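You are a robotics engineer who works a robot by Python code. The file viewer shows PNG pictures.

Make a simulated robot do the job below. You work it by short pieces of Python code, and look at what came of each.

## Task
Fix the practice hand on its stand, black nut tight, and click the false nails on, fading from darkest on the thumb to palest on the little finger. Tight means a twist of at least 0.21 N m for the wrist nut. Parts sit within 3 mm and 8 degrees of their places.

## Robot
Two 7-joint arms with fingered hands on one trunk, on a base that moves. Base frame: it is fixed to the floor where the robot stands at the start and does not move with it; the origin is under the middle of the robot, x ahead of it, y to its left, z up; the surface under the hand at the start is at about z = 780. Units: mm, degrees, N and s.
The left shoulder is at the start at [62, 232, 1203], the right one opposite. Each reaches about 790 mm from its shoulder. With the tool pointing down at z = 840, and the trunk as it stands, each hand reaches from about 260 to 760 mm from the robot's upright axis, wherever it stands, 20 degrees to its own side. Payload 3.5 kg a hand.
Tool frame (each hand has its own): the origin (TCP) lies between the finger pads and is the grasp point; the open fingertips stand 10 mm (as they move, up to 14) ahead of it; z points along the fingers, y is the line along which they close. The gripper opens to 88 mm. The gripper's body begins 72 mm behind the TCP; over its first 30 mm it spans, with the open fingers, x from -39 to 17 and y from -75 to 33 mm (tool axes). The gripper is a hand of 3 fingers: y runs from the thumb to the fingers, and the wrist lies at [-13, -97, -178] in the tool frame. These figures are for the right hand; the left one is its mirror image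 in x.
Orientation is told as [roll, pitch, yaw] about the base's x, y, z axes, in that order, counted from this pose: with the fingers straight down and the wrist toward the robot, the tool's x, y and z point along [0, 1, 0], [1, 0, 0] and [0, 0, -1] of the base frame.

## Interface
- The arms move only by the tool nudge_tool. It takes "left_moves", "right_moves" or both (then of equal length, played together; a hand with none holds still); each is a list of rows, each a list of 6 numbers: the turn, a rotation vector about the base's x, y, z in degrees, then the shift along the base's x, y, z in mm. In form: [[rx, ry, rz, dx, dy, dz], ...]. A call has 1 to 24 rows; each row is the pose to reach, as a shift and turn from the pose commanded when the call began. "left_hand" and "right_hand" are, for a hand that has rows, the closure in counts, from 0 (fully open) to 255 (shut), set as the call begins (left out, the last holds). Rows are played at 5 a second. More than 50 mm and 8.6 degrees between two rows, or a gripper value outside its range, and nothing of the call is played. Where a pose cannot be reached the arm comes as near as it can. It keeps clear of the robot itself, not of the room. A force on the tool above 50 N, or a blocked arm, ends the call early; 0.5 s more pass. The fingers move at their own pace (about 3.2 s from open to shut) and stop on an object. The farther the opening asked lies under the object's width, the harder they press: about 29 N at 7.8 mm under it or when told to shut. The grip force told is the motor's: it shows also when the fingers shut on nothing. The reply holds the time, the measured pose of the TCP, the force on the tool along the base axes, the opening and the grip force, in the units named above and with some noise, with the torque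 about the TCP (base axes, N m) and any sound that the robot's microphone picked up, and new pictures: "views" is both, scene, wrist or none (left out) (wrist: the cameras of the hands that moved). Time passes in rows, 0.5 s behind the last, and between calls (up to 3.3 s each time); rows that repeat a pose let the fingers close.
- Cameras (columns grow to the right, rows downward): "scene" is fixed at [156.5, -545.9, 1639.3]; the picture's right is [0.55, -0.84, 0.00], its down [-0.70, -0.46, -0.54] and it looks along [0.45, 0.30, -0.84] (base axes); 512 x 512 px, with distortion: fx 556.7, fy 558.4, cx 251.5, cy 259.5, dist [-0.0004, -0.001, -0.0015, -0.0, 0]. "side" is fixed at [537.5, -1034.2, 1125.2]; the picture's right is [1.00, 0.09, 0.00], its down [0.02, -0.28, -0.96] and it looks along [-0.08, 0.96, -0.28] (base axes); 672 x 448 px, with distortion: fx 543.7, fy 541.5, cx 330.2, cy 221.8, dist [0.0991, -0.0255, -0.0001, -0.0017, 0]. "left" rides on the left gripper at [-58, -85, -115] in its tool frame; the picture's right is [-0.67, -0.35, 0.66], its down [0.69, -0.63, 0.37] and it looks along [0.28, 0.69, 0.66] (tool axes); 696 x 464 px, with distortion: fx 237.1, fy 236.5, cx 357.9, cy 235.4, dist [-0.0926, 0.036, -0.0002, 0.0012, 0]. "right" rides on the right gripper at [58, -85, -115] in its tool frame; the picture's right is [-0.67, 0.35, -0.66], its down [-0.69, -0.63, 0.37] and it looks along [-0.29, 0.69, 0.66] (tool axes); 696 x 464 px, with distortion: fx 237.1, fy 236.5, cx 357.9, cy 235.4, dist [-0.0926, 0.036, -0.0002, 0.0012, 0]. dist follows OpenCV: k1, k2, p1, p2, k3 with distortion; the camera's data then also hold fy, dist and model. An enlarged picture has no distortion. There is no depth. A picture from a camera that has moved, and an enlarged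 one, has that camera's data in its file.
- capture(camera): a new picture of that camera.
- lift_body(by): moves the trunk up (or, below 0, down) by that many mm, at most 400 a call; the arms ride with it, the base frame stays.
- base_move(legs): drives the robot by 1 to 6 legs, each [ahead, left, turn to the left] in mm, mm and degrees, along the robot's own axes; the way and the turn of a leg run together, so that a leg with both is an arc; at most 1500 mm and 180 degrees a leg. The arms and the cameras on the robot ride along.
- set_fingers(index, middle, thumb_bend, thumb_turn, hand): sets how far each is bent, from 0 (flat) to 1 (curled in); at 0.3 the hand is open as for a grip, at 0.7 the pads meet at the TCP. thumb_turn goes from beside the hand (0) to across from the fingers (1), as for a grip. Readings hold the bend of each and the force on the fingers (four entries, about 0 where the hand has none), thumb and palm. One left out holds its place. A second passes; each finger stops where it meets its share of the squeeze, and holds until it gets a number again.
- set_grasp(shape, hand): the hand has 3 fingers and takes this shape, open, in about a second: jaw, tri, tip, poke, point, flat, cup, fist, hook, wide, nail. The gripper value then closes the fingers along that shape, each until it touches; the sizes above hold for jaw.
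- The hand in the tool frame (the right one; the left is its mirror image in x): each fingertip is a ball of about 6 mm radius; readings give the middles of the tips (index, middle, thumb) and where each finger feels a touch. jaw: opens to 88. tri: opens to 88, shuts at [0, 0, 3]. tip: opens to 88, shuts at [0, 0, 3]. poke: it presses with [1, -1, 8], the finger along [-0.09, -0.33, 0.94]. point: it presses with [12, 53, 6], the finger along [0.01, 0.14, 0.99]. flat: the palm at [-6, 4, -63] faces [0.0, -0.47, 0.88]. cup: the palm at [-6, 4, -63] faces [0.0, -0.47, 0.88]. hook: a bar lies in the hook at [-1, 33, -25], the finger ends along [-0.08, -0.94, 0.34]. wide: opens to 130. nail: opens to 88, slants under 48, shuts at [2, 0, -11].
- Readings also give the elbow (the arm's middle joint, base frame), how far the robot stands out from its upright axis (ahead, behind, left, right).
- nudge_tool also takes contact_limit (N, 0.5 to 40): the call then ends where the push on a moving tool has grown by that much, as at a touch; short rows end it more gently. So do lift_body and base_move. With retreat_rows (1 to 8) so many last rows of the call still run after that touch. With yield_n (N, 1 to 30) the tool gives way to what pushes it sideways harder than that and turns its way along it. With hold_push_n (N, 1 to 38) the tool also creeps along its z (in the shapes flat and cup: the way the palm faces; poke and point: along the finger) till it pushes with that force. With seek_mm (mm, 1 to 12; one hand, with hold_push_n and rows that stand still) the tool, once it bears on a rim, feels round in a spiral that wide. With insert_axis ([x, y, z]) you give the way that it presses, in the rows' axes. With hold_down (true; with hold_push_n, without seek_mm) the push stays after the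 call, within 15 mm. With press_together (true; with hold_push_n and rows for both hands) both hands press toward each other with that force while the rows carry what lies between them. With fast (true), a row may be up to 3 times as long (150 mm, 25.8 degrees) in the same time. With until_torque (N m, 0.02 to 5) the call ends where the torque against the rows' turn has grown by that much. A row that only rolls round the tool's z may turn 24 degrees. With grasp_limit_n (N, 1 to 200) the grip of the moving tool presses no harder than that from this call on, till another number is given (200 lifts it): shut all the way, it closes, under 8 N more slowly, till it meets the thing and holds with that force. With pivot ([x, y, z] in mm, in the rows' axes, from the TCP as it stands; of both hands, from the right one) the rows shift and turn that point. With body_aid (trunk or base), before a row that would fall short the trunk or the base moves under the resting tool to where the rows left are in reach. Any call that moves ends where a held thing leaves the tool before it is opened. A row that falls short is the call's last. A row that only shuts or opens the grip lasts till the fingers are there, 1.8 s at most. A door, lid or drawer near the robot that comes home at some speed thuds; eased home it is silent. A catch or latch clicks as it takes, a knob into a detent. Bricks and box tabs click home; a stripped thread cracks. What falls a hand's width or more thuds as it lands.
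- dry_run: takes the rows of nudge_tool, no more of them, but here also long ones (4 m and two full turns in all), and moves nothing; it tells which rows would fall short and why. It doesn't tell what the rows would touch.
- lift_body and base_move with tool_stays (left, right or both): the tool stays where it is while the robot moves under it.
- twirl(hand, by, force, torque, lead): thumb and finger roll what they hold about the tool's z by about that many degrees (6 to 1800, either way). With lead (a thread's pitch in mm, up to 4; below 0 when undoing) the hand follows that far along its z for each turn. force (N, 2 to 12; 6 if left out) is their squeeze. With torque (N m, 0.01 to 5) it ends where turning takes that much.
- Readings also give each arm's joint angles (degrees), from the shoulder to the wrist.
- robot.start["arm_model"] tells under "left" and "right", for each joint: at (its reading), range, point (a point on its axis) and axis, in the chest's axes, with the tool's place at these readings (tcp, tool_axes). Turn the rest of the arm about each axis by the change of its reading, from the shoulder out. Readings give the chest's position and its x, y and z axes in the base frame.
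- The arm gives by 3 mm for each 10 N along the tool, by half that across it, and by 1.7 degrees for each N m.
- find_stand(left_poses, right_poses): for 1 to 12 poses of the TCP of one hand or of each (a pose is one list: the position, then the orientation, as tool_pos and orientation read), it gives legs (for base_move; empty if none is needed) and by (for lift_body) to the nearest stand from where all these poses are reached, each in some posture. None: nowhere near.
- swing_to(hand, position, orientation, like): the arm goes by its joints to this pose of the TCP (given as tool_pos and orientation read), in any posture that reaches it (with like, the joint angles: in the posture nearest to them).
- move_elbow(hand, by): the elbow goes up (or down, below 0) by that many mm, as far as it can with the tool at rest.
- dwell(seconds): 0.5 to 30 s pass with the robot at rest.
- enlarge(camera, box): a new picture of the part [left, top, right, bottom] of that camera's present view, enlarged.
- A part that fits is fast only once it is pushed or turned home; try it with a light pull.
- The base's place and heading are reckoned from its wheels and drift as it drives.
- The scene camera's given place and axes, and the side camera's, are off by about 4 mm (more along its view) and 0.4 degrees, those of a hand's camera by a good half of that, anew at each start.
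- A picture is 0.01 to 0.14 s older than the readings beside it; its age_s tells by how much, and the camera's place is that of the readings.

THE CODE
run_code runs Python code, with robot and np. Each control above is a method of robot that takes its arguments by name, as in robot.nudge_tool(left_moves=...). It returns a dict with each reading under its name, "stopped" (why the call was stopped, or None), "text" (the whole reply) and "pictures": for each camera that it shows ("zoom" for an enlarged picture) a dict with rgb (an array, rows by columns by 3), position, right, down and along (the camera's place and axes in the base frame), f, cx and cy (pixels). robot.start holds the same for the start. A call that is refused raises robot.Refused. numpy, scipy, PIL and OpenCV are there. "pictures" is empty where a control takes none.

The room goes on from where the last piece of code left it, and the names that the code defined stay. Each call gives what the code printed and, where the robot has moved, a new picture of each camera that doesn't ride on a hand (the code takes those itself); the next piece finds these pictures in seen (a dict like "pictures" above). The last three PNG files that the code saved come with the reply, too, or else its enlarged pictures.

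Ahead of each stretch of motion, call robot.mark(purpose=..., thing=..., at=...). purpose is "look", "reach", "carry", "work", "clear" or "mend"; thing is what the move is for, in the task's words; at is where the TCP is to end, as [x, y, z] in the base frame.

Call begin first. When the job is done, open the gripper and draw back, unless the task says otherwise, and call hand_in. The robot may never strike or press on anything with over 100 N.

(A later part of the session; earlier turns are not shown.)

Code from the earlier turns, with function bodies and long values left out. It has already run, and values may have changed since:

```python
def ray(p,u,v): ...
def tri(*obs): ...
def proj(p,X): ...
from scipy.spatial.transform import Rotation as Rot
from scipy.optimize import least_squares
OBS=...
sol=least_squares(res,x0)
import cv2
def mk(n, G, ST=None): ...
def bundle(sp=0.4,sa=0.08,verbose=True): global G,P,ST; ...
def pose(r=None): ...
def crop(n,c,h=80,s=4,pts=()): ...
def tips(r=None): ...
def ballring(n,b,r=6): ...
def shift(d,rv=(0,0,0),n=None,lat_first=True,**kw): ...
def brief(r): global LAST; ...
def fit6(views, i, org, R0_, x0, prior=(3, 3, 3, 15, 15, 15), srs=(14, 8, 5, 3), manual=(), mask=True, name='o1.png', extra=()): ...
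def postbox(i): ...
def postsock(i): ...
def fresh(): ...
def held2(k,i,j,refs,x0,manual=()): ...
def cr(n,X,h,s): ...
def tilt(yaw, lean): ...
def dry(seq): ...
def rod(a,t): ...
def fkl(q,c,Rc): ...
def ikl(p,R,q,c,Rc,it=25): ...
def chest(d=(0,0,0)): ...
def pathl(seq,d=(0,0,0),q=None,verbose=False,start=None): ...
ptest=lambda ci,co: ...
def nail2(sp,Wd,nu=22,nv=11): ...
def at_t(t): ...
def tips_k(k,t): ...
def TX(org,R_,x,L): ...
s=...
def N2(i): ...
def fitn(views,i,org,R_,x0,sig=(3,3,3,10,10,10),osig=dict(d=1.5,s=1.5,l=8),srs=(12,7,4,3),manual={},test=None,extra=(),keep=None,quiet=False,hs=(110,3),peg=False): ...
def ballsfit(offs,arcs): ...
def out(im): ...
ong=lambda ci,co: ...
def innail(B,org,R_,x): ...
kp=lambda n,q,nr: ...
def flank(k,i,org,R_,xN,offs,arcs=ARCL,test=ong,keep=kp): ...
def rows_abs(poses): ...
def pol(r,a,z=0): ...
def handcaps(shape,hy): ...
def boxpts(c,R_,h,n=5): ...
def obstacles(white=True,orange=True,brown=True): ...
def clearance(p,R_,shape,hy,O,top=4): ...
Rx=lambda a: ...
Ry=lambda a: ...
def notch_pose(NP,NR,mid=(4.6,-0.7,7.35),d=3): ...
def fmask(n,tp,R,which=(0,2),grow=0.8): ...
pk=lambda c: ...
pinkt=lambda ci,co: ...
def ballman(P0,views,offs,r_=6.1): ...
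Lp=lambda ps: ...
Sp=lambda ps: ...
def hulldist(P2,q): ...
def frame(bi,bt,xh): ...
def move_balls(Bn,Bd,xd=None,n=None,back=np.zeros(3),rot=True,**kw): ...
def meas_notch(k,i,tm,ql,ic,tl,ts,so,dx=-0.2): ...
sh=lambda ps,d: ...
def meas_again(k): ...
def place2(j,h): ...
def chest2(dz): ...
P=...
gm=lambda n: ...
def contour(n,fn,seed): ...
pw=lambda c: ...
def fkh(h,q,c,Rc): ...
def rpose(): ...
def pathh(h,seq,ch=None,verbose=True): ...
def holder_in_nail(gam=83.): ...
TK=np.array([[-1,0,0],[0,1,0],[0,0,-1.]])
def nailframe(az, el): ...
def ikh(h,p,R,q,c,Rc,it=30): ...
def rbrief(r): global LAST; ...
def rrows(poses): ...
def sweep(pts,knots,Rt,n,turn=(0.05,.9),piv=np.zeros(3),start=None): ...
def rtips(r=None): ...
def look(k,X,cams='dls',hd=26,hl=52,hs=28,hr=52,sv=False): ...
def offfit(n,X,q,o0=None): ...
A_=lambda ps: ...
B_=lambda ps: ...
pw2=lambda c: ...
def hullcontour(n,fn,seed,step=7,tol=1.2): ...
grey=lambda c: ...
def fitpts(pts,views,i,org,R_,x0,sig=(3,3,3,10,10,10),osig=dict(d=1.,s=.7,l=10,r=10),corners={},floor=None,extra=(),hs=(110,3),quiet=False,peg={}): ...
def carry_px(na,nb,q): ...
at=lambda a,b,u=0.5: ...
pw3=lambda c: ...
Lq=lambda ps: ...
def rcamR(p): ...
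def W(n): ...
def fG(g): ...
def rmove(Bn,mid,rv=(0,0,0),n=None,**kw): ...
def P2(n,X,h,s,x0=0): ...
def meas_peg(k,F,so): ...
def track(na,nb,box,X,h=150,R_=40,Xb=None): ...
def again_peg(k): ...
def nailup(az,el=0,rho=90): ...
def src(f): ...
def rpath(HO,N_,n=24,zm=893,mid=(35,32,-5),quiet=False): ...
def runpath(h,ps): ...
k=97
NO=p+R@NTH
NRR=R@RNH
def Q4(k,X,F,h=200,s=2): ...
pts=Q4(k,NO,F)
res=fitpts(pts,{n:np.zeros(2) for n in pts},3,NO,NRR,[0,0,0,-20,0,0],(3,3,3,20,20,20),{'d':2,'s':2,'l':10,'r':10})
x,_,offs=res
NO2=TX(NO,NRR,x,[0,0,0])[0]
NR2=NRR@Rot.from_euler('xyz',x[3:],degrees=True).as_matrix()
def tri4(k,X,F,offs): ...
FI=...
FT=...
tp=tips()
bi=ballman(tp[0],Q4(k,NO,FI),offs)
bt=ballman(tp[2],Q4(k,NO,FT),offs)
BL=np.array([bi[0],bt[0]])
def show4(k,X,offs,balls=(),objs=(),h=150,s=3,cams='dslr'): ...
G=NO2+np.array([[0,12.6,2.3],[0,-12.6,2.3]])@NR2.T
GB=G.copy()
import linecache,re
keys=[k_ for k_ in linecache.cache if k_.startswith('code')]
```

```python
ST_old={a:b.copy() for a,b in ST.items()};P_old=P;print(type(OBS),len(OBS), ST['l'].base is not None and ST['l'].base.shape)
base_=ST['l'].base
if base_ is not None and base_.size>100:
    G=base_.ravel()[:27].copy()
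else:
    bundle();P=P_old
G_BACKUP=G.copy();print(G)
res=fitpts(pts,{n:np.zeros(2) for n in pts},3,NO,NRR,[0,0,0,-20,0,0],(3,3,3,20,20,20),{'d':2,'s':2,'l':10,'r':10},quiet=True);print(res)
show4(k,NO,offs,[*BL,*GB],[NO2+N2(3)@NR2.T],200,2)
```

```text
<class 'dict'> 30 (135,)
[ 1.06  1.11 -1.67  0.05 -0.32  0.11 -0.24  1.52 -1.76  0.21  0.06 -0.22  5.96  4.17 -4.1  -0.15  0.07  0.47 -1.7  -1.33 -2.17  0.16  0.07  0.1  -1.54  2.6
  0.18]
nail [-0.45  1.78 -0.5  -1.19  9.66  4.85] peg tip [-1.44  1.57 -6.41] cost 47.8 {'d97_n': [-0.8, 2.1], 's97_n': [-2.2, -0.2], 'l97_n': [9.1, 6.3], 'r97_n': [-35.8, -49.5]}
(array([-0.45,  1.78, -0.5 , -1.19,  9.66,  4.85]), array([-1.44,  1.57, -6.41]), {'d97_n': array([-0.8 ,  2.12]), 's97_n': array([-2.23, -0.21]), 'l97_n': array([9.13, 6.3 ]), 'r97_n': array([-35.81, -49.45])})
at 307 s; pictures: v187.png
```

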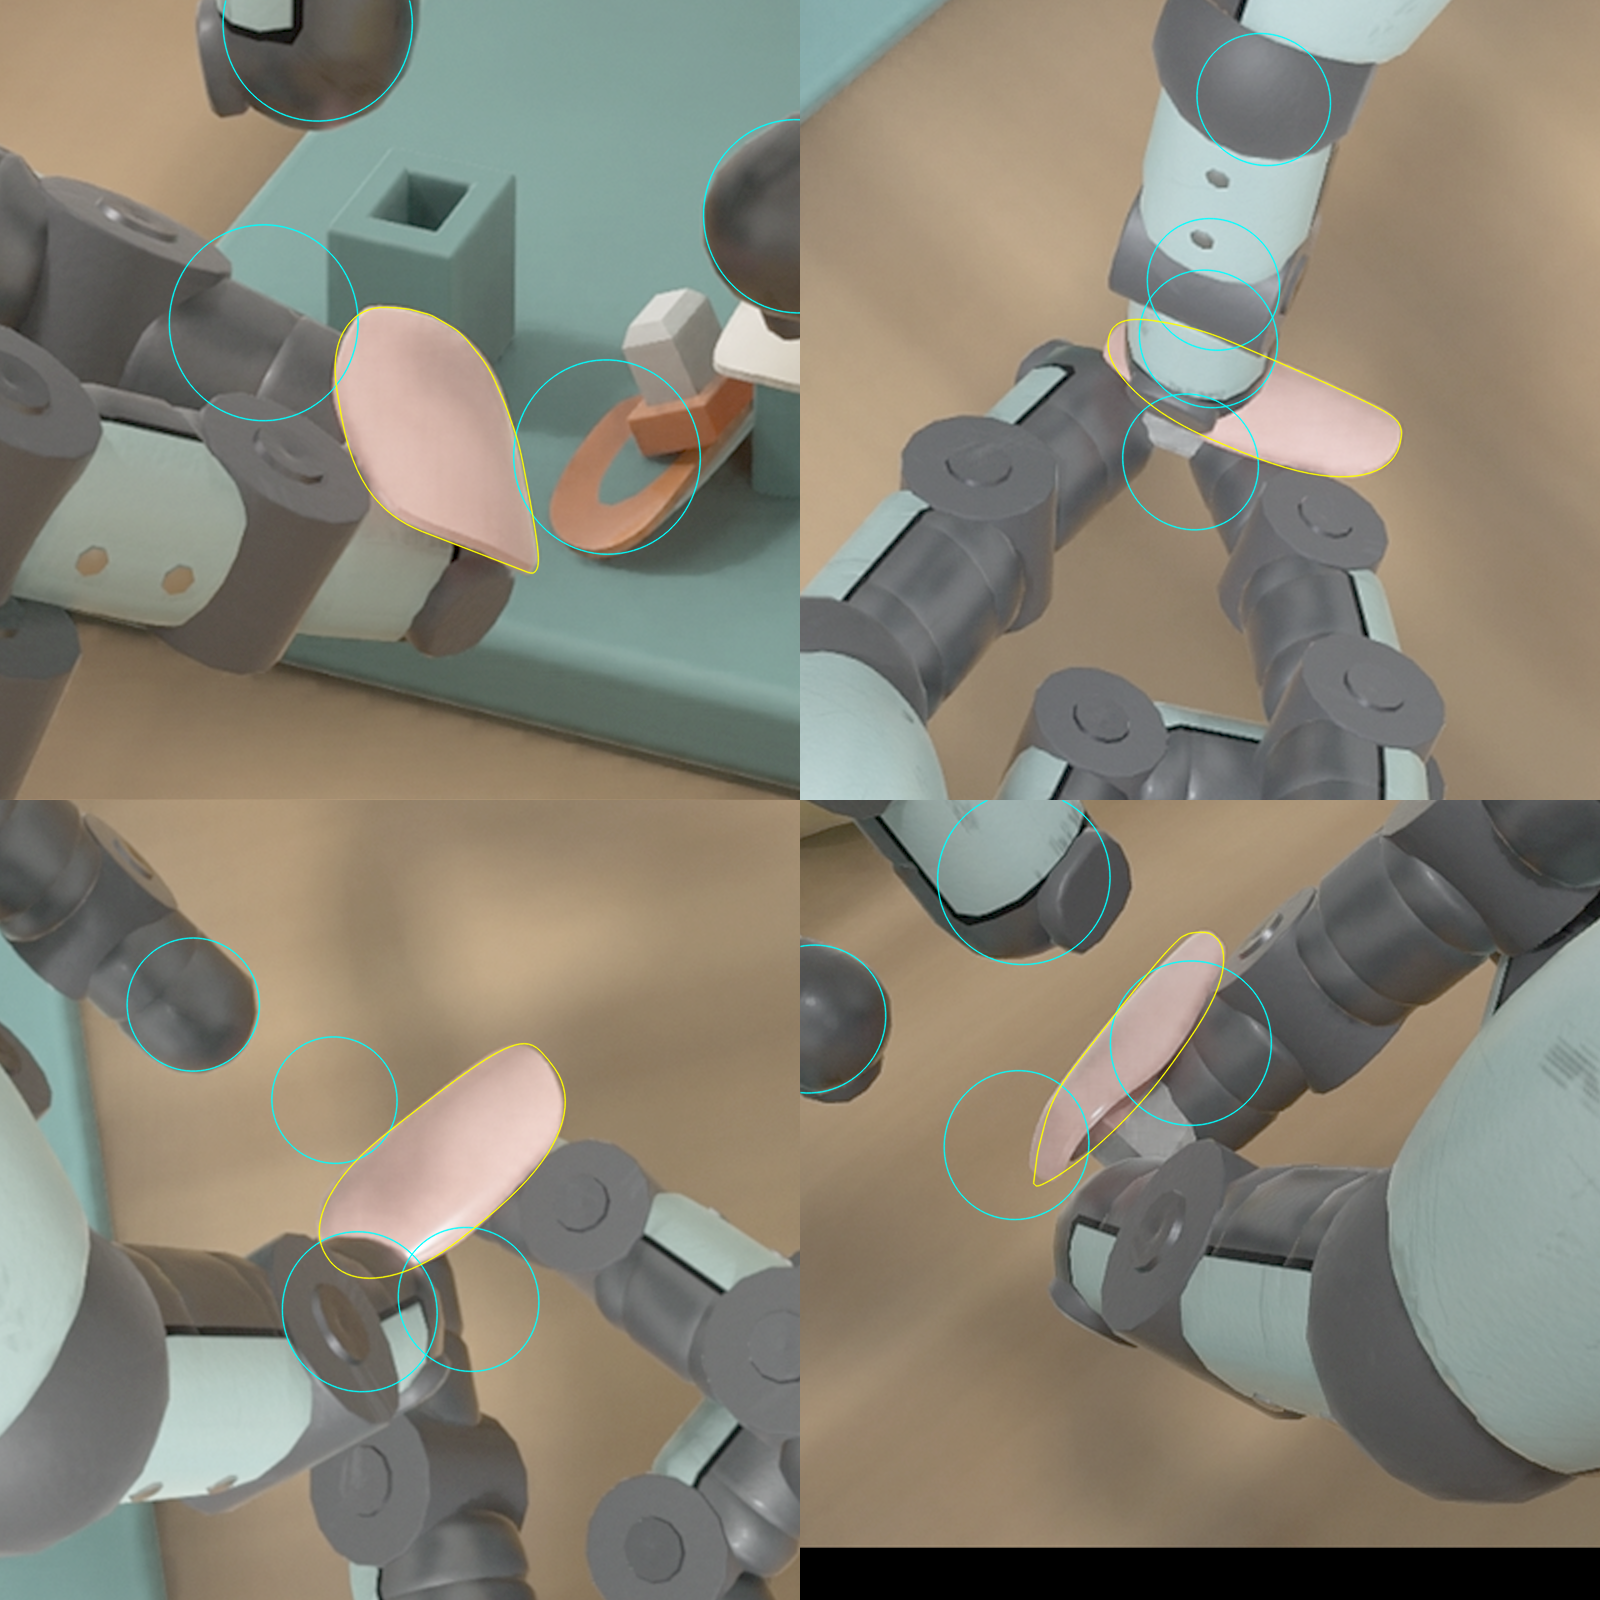

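```python
def tgt(u,w,v=0,h=16): return NO2+np.array([[u,v+h,w],[u,v-h,w]])@NR2.T
robot.mark(purpose='reach',thing='pink false nail',at=(NO2+NR2[:,2]*7.5).round(1).tolist())
r=move_balls(BL,tgt(-0.6,2.8),xd=-NR2[:,0],n=5,left_hand=198)
print([l for l in r['text'].split('\n') if l.startswith(('right_tool','right_ori','right_finger','right_touch'))])
k=98;look(k,NO,'dlsr',hd=30,hs=32,hl=56,hr=56)
def quad(k,X,h=150,s=3): return out(np.vstack([np.hstack([cr(f'{c}{k}_n',X,h,s) for c in cs]) for cs in('ds','lr')]))
quad(k,NO)
```

```text
turn [ 9.73  3.57 -1.48] shift [ -7.37  -3.63 -16.78]
t: 308.1 | tool_pos: [507.1, -570.6, 840.7] | orientation: [1.2, 27.9, 11.7] | wrist_force: [0.9, 0.1, -0.1] | ft_torque: [-0.01, -0.01, 0.0] | finger_gap: 20.9 | gripper_force: 0.1 | finger forces: [0.1, 0.1, 0.0, 0.0, 0.0, 0.0] | fingertips: [[0.5, 14.6, 2.9], [6.4, -3.2, -39.7], [-0.1, -15.1, 2.1]] | joint angles: [91.3, 4.5, -63.9, 55.7, 100.8, -114.1, 130.3]
['right_tool_pos: [499.5, -572.3, 831.5]', 'right_orientation: [69.3, -5.4, -76.9]', 'right_finger_gap: 1.8', 'right_finger forces: [2.8, 0.0, 0.1, 0.1, 2.7, 0.0]', 'right_fingertips: [[0.7, 8.0, 4.1], [-7.2, -2.6, -44.4], [-0.1, -7.3, 3.2]]', 'right_touch: [[1.8, 4.1, 4.4], -, [2.2, -2.9, 3.1]]']
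at 308 s; pictures: scene, side, v188.png
```

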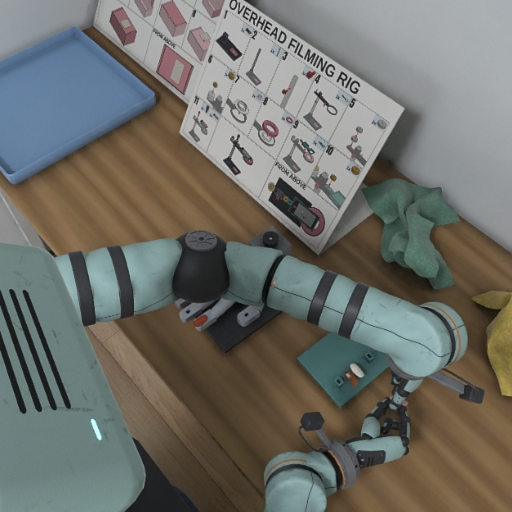

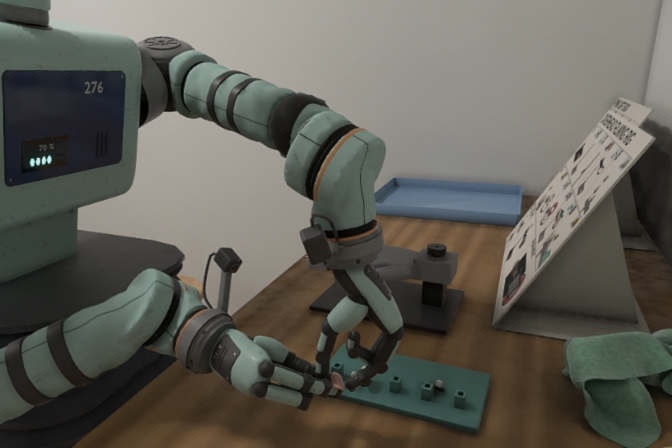

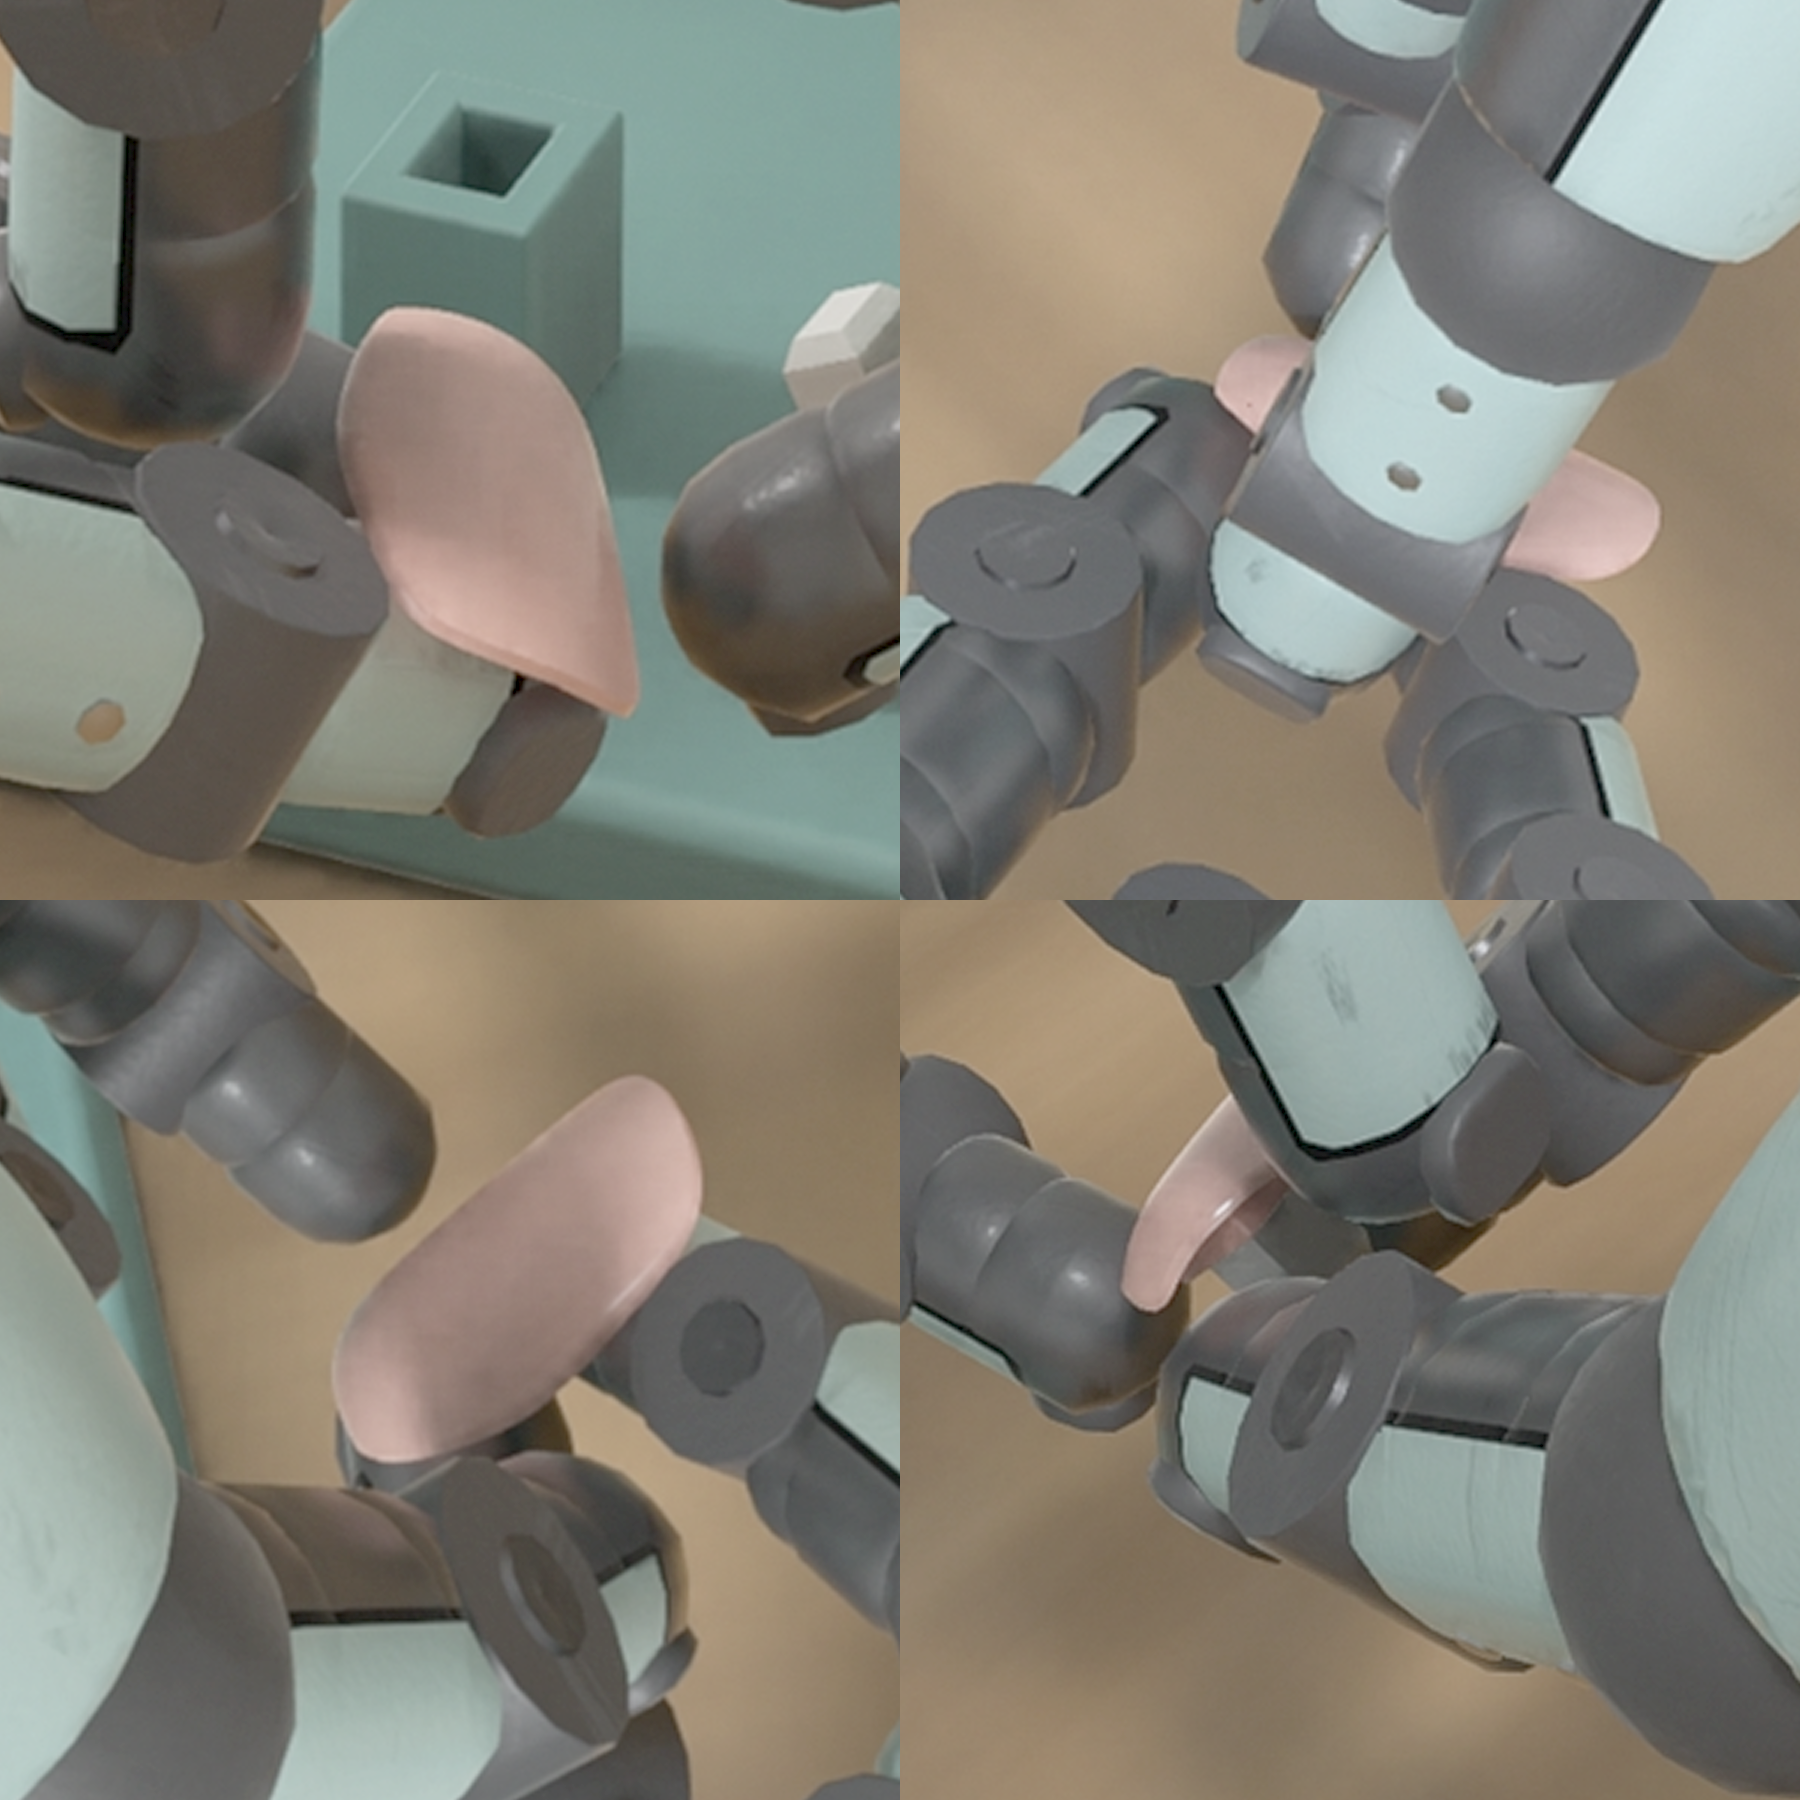

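```python
F=dict(d=[(395,308),(440,310),(490,325),(540,360),(580,420),(610,530),(632,630),(640,690),(625,716),(430,630),(400,595),(338,420),(345,375),(370,330)],
s=[(1217,385),(1232,350),(1275,336),(1590,455),(1640,480),(1660,515),(1648,555),(1600,579),(1550,577),(1230,410)],
l=[(635,1076),(675,1095),(698,1150),(700,1205),(675,1260),(600,1355),(540,1405),(460,1445),(400,1461),(355,1445),(335,1385),(350,1325),(400,1262),(480,1185),(560,1120),(605,1085)],
r=[(1225,1105),(1180,1160),(1140,1215),(1123,1270),(1130,1303),(1155,1311)])
FI=dict(d=[(720,455),(690,490),(668,535),(662,580),(672,630),(705,680),(750,705)],l=[(430,1110),(437,1160),(415,1210),(375,1238),(330,1242),(290,1228)],r=[(1188,1300),(1150,1385),(1090,1410),(1040,1395)],s=[(1265,260),(1280,305),(1310,335)])
FT=dict(d=[(305,335),(285,380),(245,420),(200,443),(130,447),(70,425)],l=[(550,1453),(600,1462),(645,1490),(680,1540)],r=[(1310,1205),(1360,1222),(1410,1220)],s=[(1205,580),(1215,620),(1350,688),(1395,675)])
def ballr(P0,views,offs,r0=6.3,w=0.5):
    rays=[ray(W(n),*(np.array(q)-offs[n])) for n,qs in views.items() for q in qs]
    f=lambda X:np.r_[[np.linalg.norm(np.cross(X[:3]-o,d/np.linalg.norm(d)))-X[3] for o,d in rays],0.02*(X[:3]-P0),w*(X[3]-r0)]
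    s_=least_squares(f,np.r_[P0,r0],loss='soft_l1',f_scale=.3);return s_.x[:3],s_.x[3].round(2),np.abs(s_.fun).max().round(2)
def homeas(k,i,F,FI,FT,h=150,s=3):
    global NO2,NR2,offs,BL
    pts=Q4(k,NO,F,h,s);x,_,offs=fitpts(pts,{n:np.array({'d':(-.8,2.1),'s':(-2,0),'l':(5,5),'r':(-36,-49)}[n[0]],float) for n in pts},i,NO2,NR2,[0]*6,(3,3,3,8,8,8),{'d':1.5,'s':1.5,'l':10,'r':10},quiet=True)
    NO2=TX(NO2,NR2,x,[0,0,0])[0];NR2=NR2@Rot.from_euler('xyz',x[3:],degrees=True).as_matrix();tp=tips()
    bi=ballr(tp[0],Q4(k,NO,FI,h,s),offs);bt=ballr(tp[2],Q4(k,NO,FT,h,s),offs);BL=np.array([bi[0],bt[0]]);print(bi[1:],bt[1:],'\nballs in nail',(BL-NO2)@NR2,'\nread',(tp[[0,2]]-NO2)@NR2)
    p,R=pose();print('balls in tool',(BL-p)@R,'nail in tool',(NO2-p)@R,np.degrees(Rot.from_matrix(TK@R.T@NR2).as_rotvec()))
    show4(k,NO,offs,BL,[NO2+N2(i)@NR2.T],h,s,cams=''.join(F))
homeas(k,3,F,FI,FT)
```

```text
nail [ 0.64 -0.78  0.13 -0.63  0.84 -0.77] peg tip [ 0.55 -0.84 -5.87] cost 18.2 {'d98_n': [-0.8, 2.2], 's98_n': [-2.2, -0.2], 'l98_n': [7.8, 0.4], 'r98_n': [-32.8, -43.1]}
(np.float64(5.62), np.float64(0.66)) (np.float64(6.33), np.float64(0.84)) 
balls in nail [[ -1.11  15.5    1.16]
 [ -0.89 -16.31   2.03]] 
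read [[ -0.04  14.3    0.78]
 [  0.07 -15.41   1.21]]
balls in tool [[  1.98  15.78   5.03]
 [  1.24 -16.01   3.75]] nail in tool [0.64 0.29 6.  ] [-0.73  0.85  0.91]
at 308 s; pictures: v189.png
```

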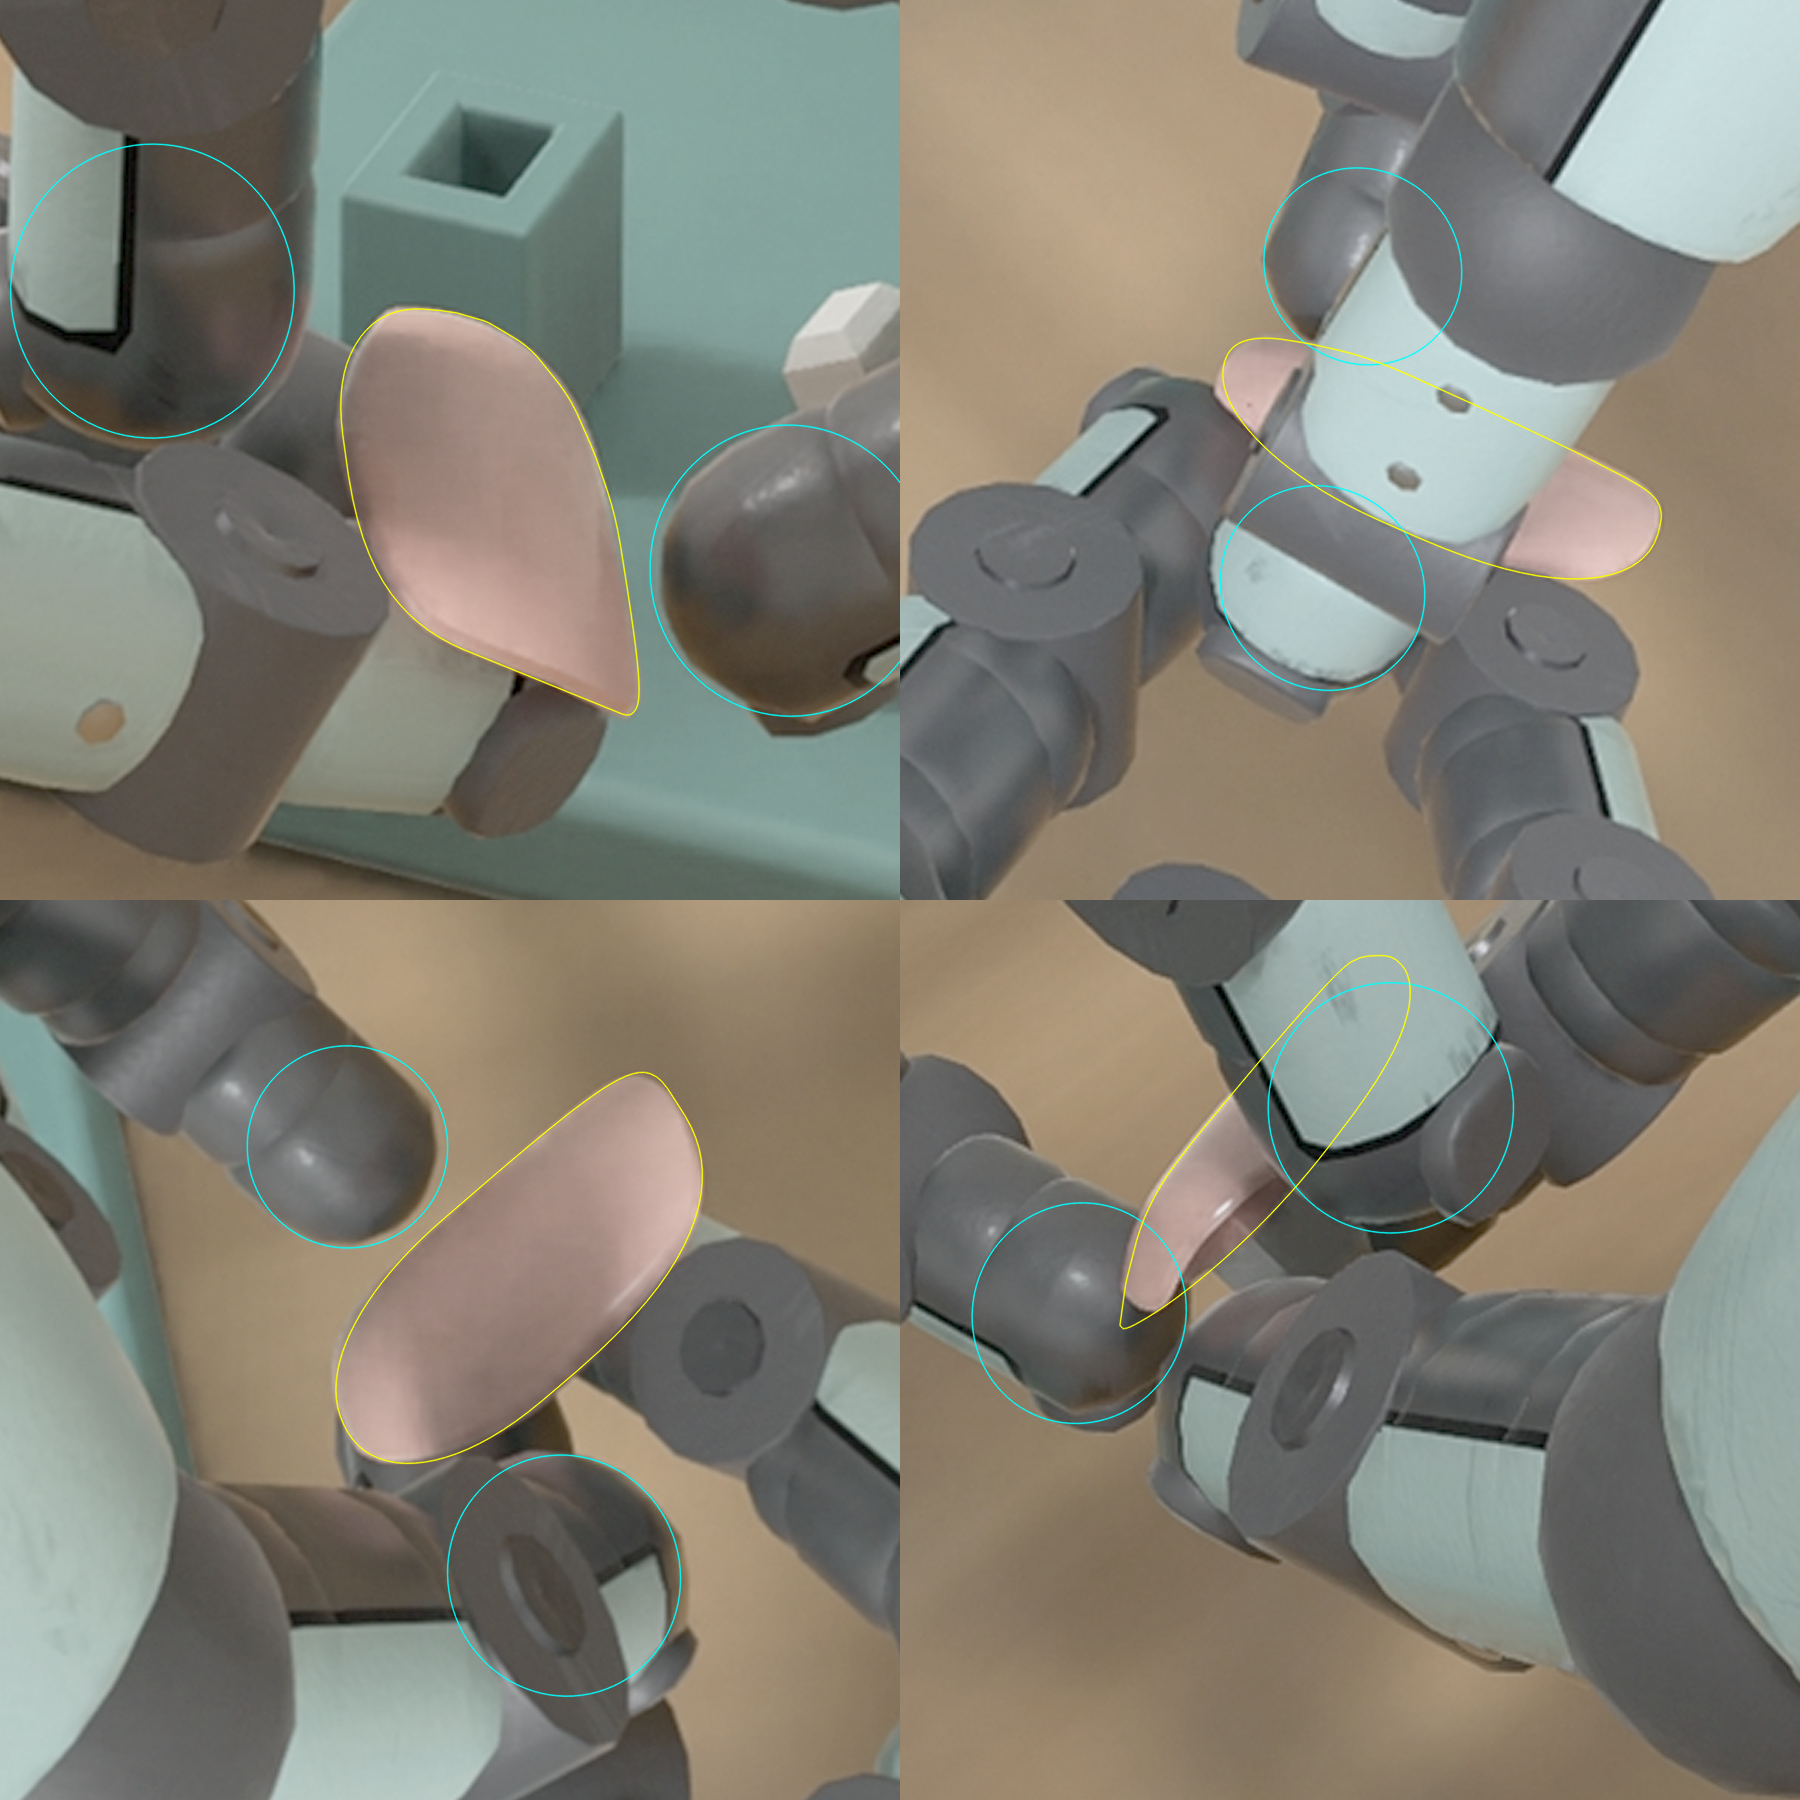

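```python
r=shift(NR2@[1.3,0.1,0.7],n=1,left_hand=208)
def rinfo(r): print([l for l in r['text'].split('\n') if l.startswith(('right_tool','right_ori','right_finger','right_touch'))])
rinfo(r)
k=99;look(k,NO,'dlsr',hd=30,hs=32,hl=56,hr=56);quad(k,NO)
```

```text
t: 308.7 | tool_pos: [507.3, -570.5, 840.8] | orientation: [1.2, 27.9, 11.6] | wrist_force: [-0.6, -0.1, 0.0] | ft_torque: [0.0, 0.0, -0.04] | finger_gap: 17.7 | gripper_force: 0.1 | finger forces: [0.0, 0.1, 0.1, 0.0, 0.1, 0.0] | fingertips: [[0.6, 12.7, 3.2], [6.4, -3.2, -39.7], [0.3, -14.1, 2.7]] | joint angles: [91.3, 4.6, -63.9, 55.8, 100.8, -114.1, 130.3]
['right_tool_pos: [499.5, -572.3, 831.5]', 'right_orientation: [69.3, -5.4, -76.9]', 'right_finger_gap: 1.8', 'right_finger forces: [2.6, 0.1, 0.0, 0.1, 2.6, 0.0]', 'right_fingertips: [[0.6, 6.9, 4.5], [-7.2, -2.6, -44.4], [1.1, -5.7, 2.5]]', 'right_touch: [[2.5, 4.4, 4.4], -, [2.7, -2.7, 2.7]]']
at 309 s; pictures: scene, side, v190.png
```

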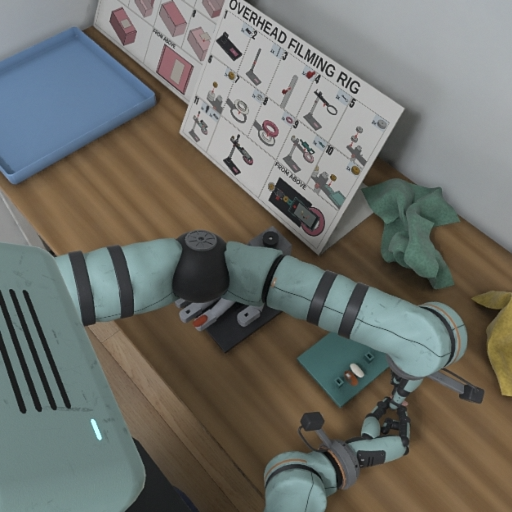

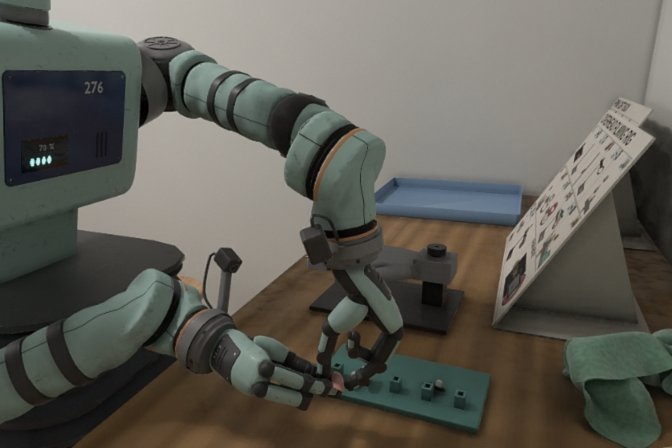

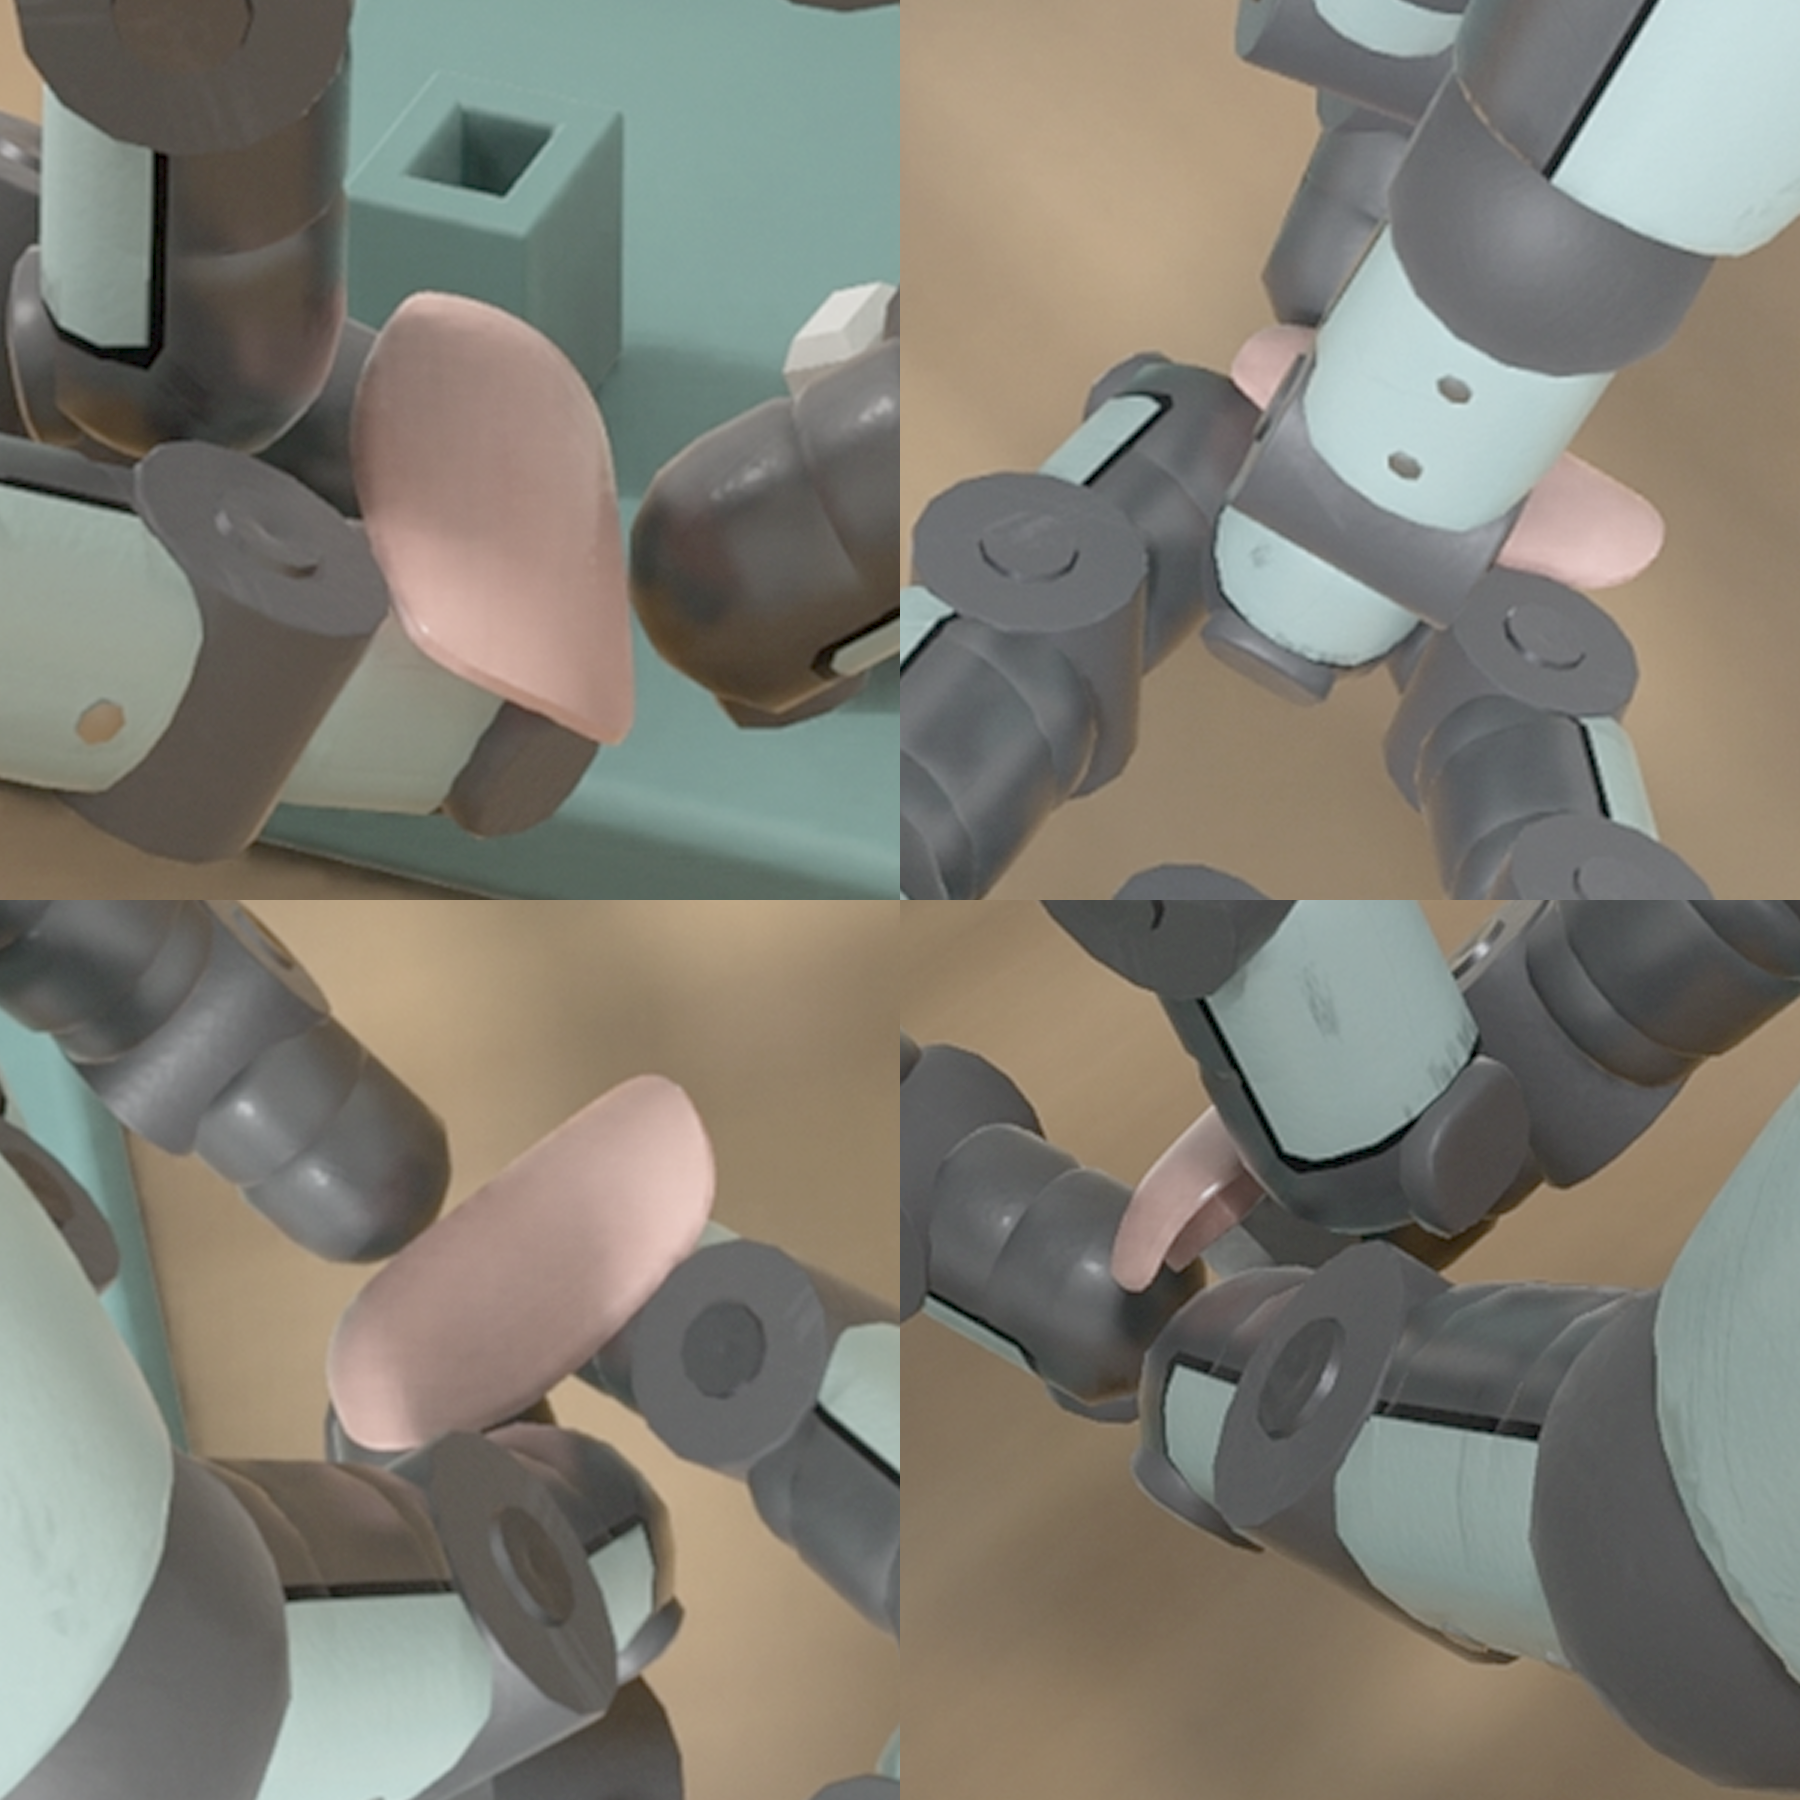

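```python
d_=NR2@[0.7,0.2,0.6]
r=robot.nudge_tool(left_moves=[[0,0,0,*d_.round(3).tolist()]]*3,left_hand=255,grasp_limit_n=3);brief(r);rinfo(r)
k=100;look(k,NO,'dlsr',hd=30,hs=32,hl=56,hr=56);quad(k,NO)
```

```text
t: 309.8 | tool_pos: [507.8, -571.6, 841.0] | orientation: [1.2, 27.9, 11.6] | wrist_force: [0.0, 0.3, 0.3] | mean force: [-0.4, 0.66, 0.09] | ft_torque: [0.03, 0.0, -0.02] | finger_gap: 8.7 | gripper_force: 2.9 | finger forces: [3.8, 0.0, 0.1, 0.0, 3.5, 0.0] | fingertips: [[-1.3, 10.4, 4.5], [7.0, -3.2, -42.7], [0.4, -11.2, 2.3]] | touch: [[-1.0, 6.2, 4.1], -, [-0.7, -6.8, 2.5]] | joint angles: [91.4, 4.4, -63.8, 55.4, 100.7, -114.0, 130.1]
['right_tool_pos: [499.5, -572.4, 831.6]', 'right_orientation: [69.3, -5.4, -76.9]', 'right_finger_gap: 1.0', 'right_finger forces: [3.3, 0.1, 0.0, 0.1, 2.3, 0.0]', 'right_fingertips: [[1.5, 8.5, 3.8], [-7.2, -2.6, -44.4], [-0.1, -7.0, 3.3]]', 'right_touch: [[2.1, 3.8, 4.2], -, [1.4, -2.9, 3.4]]']
at 310 s; pictures: scene, side, v191.png
```

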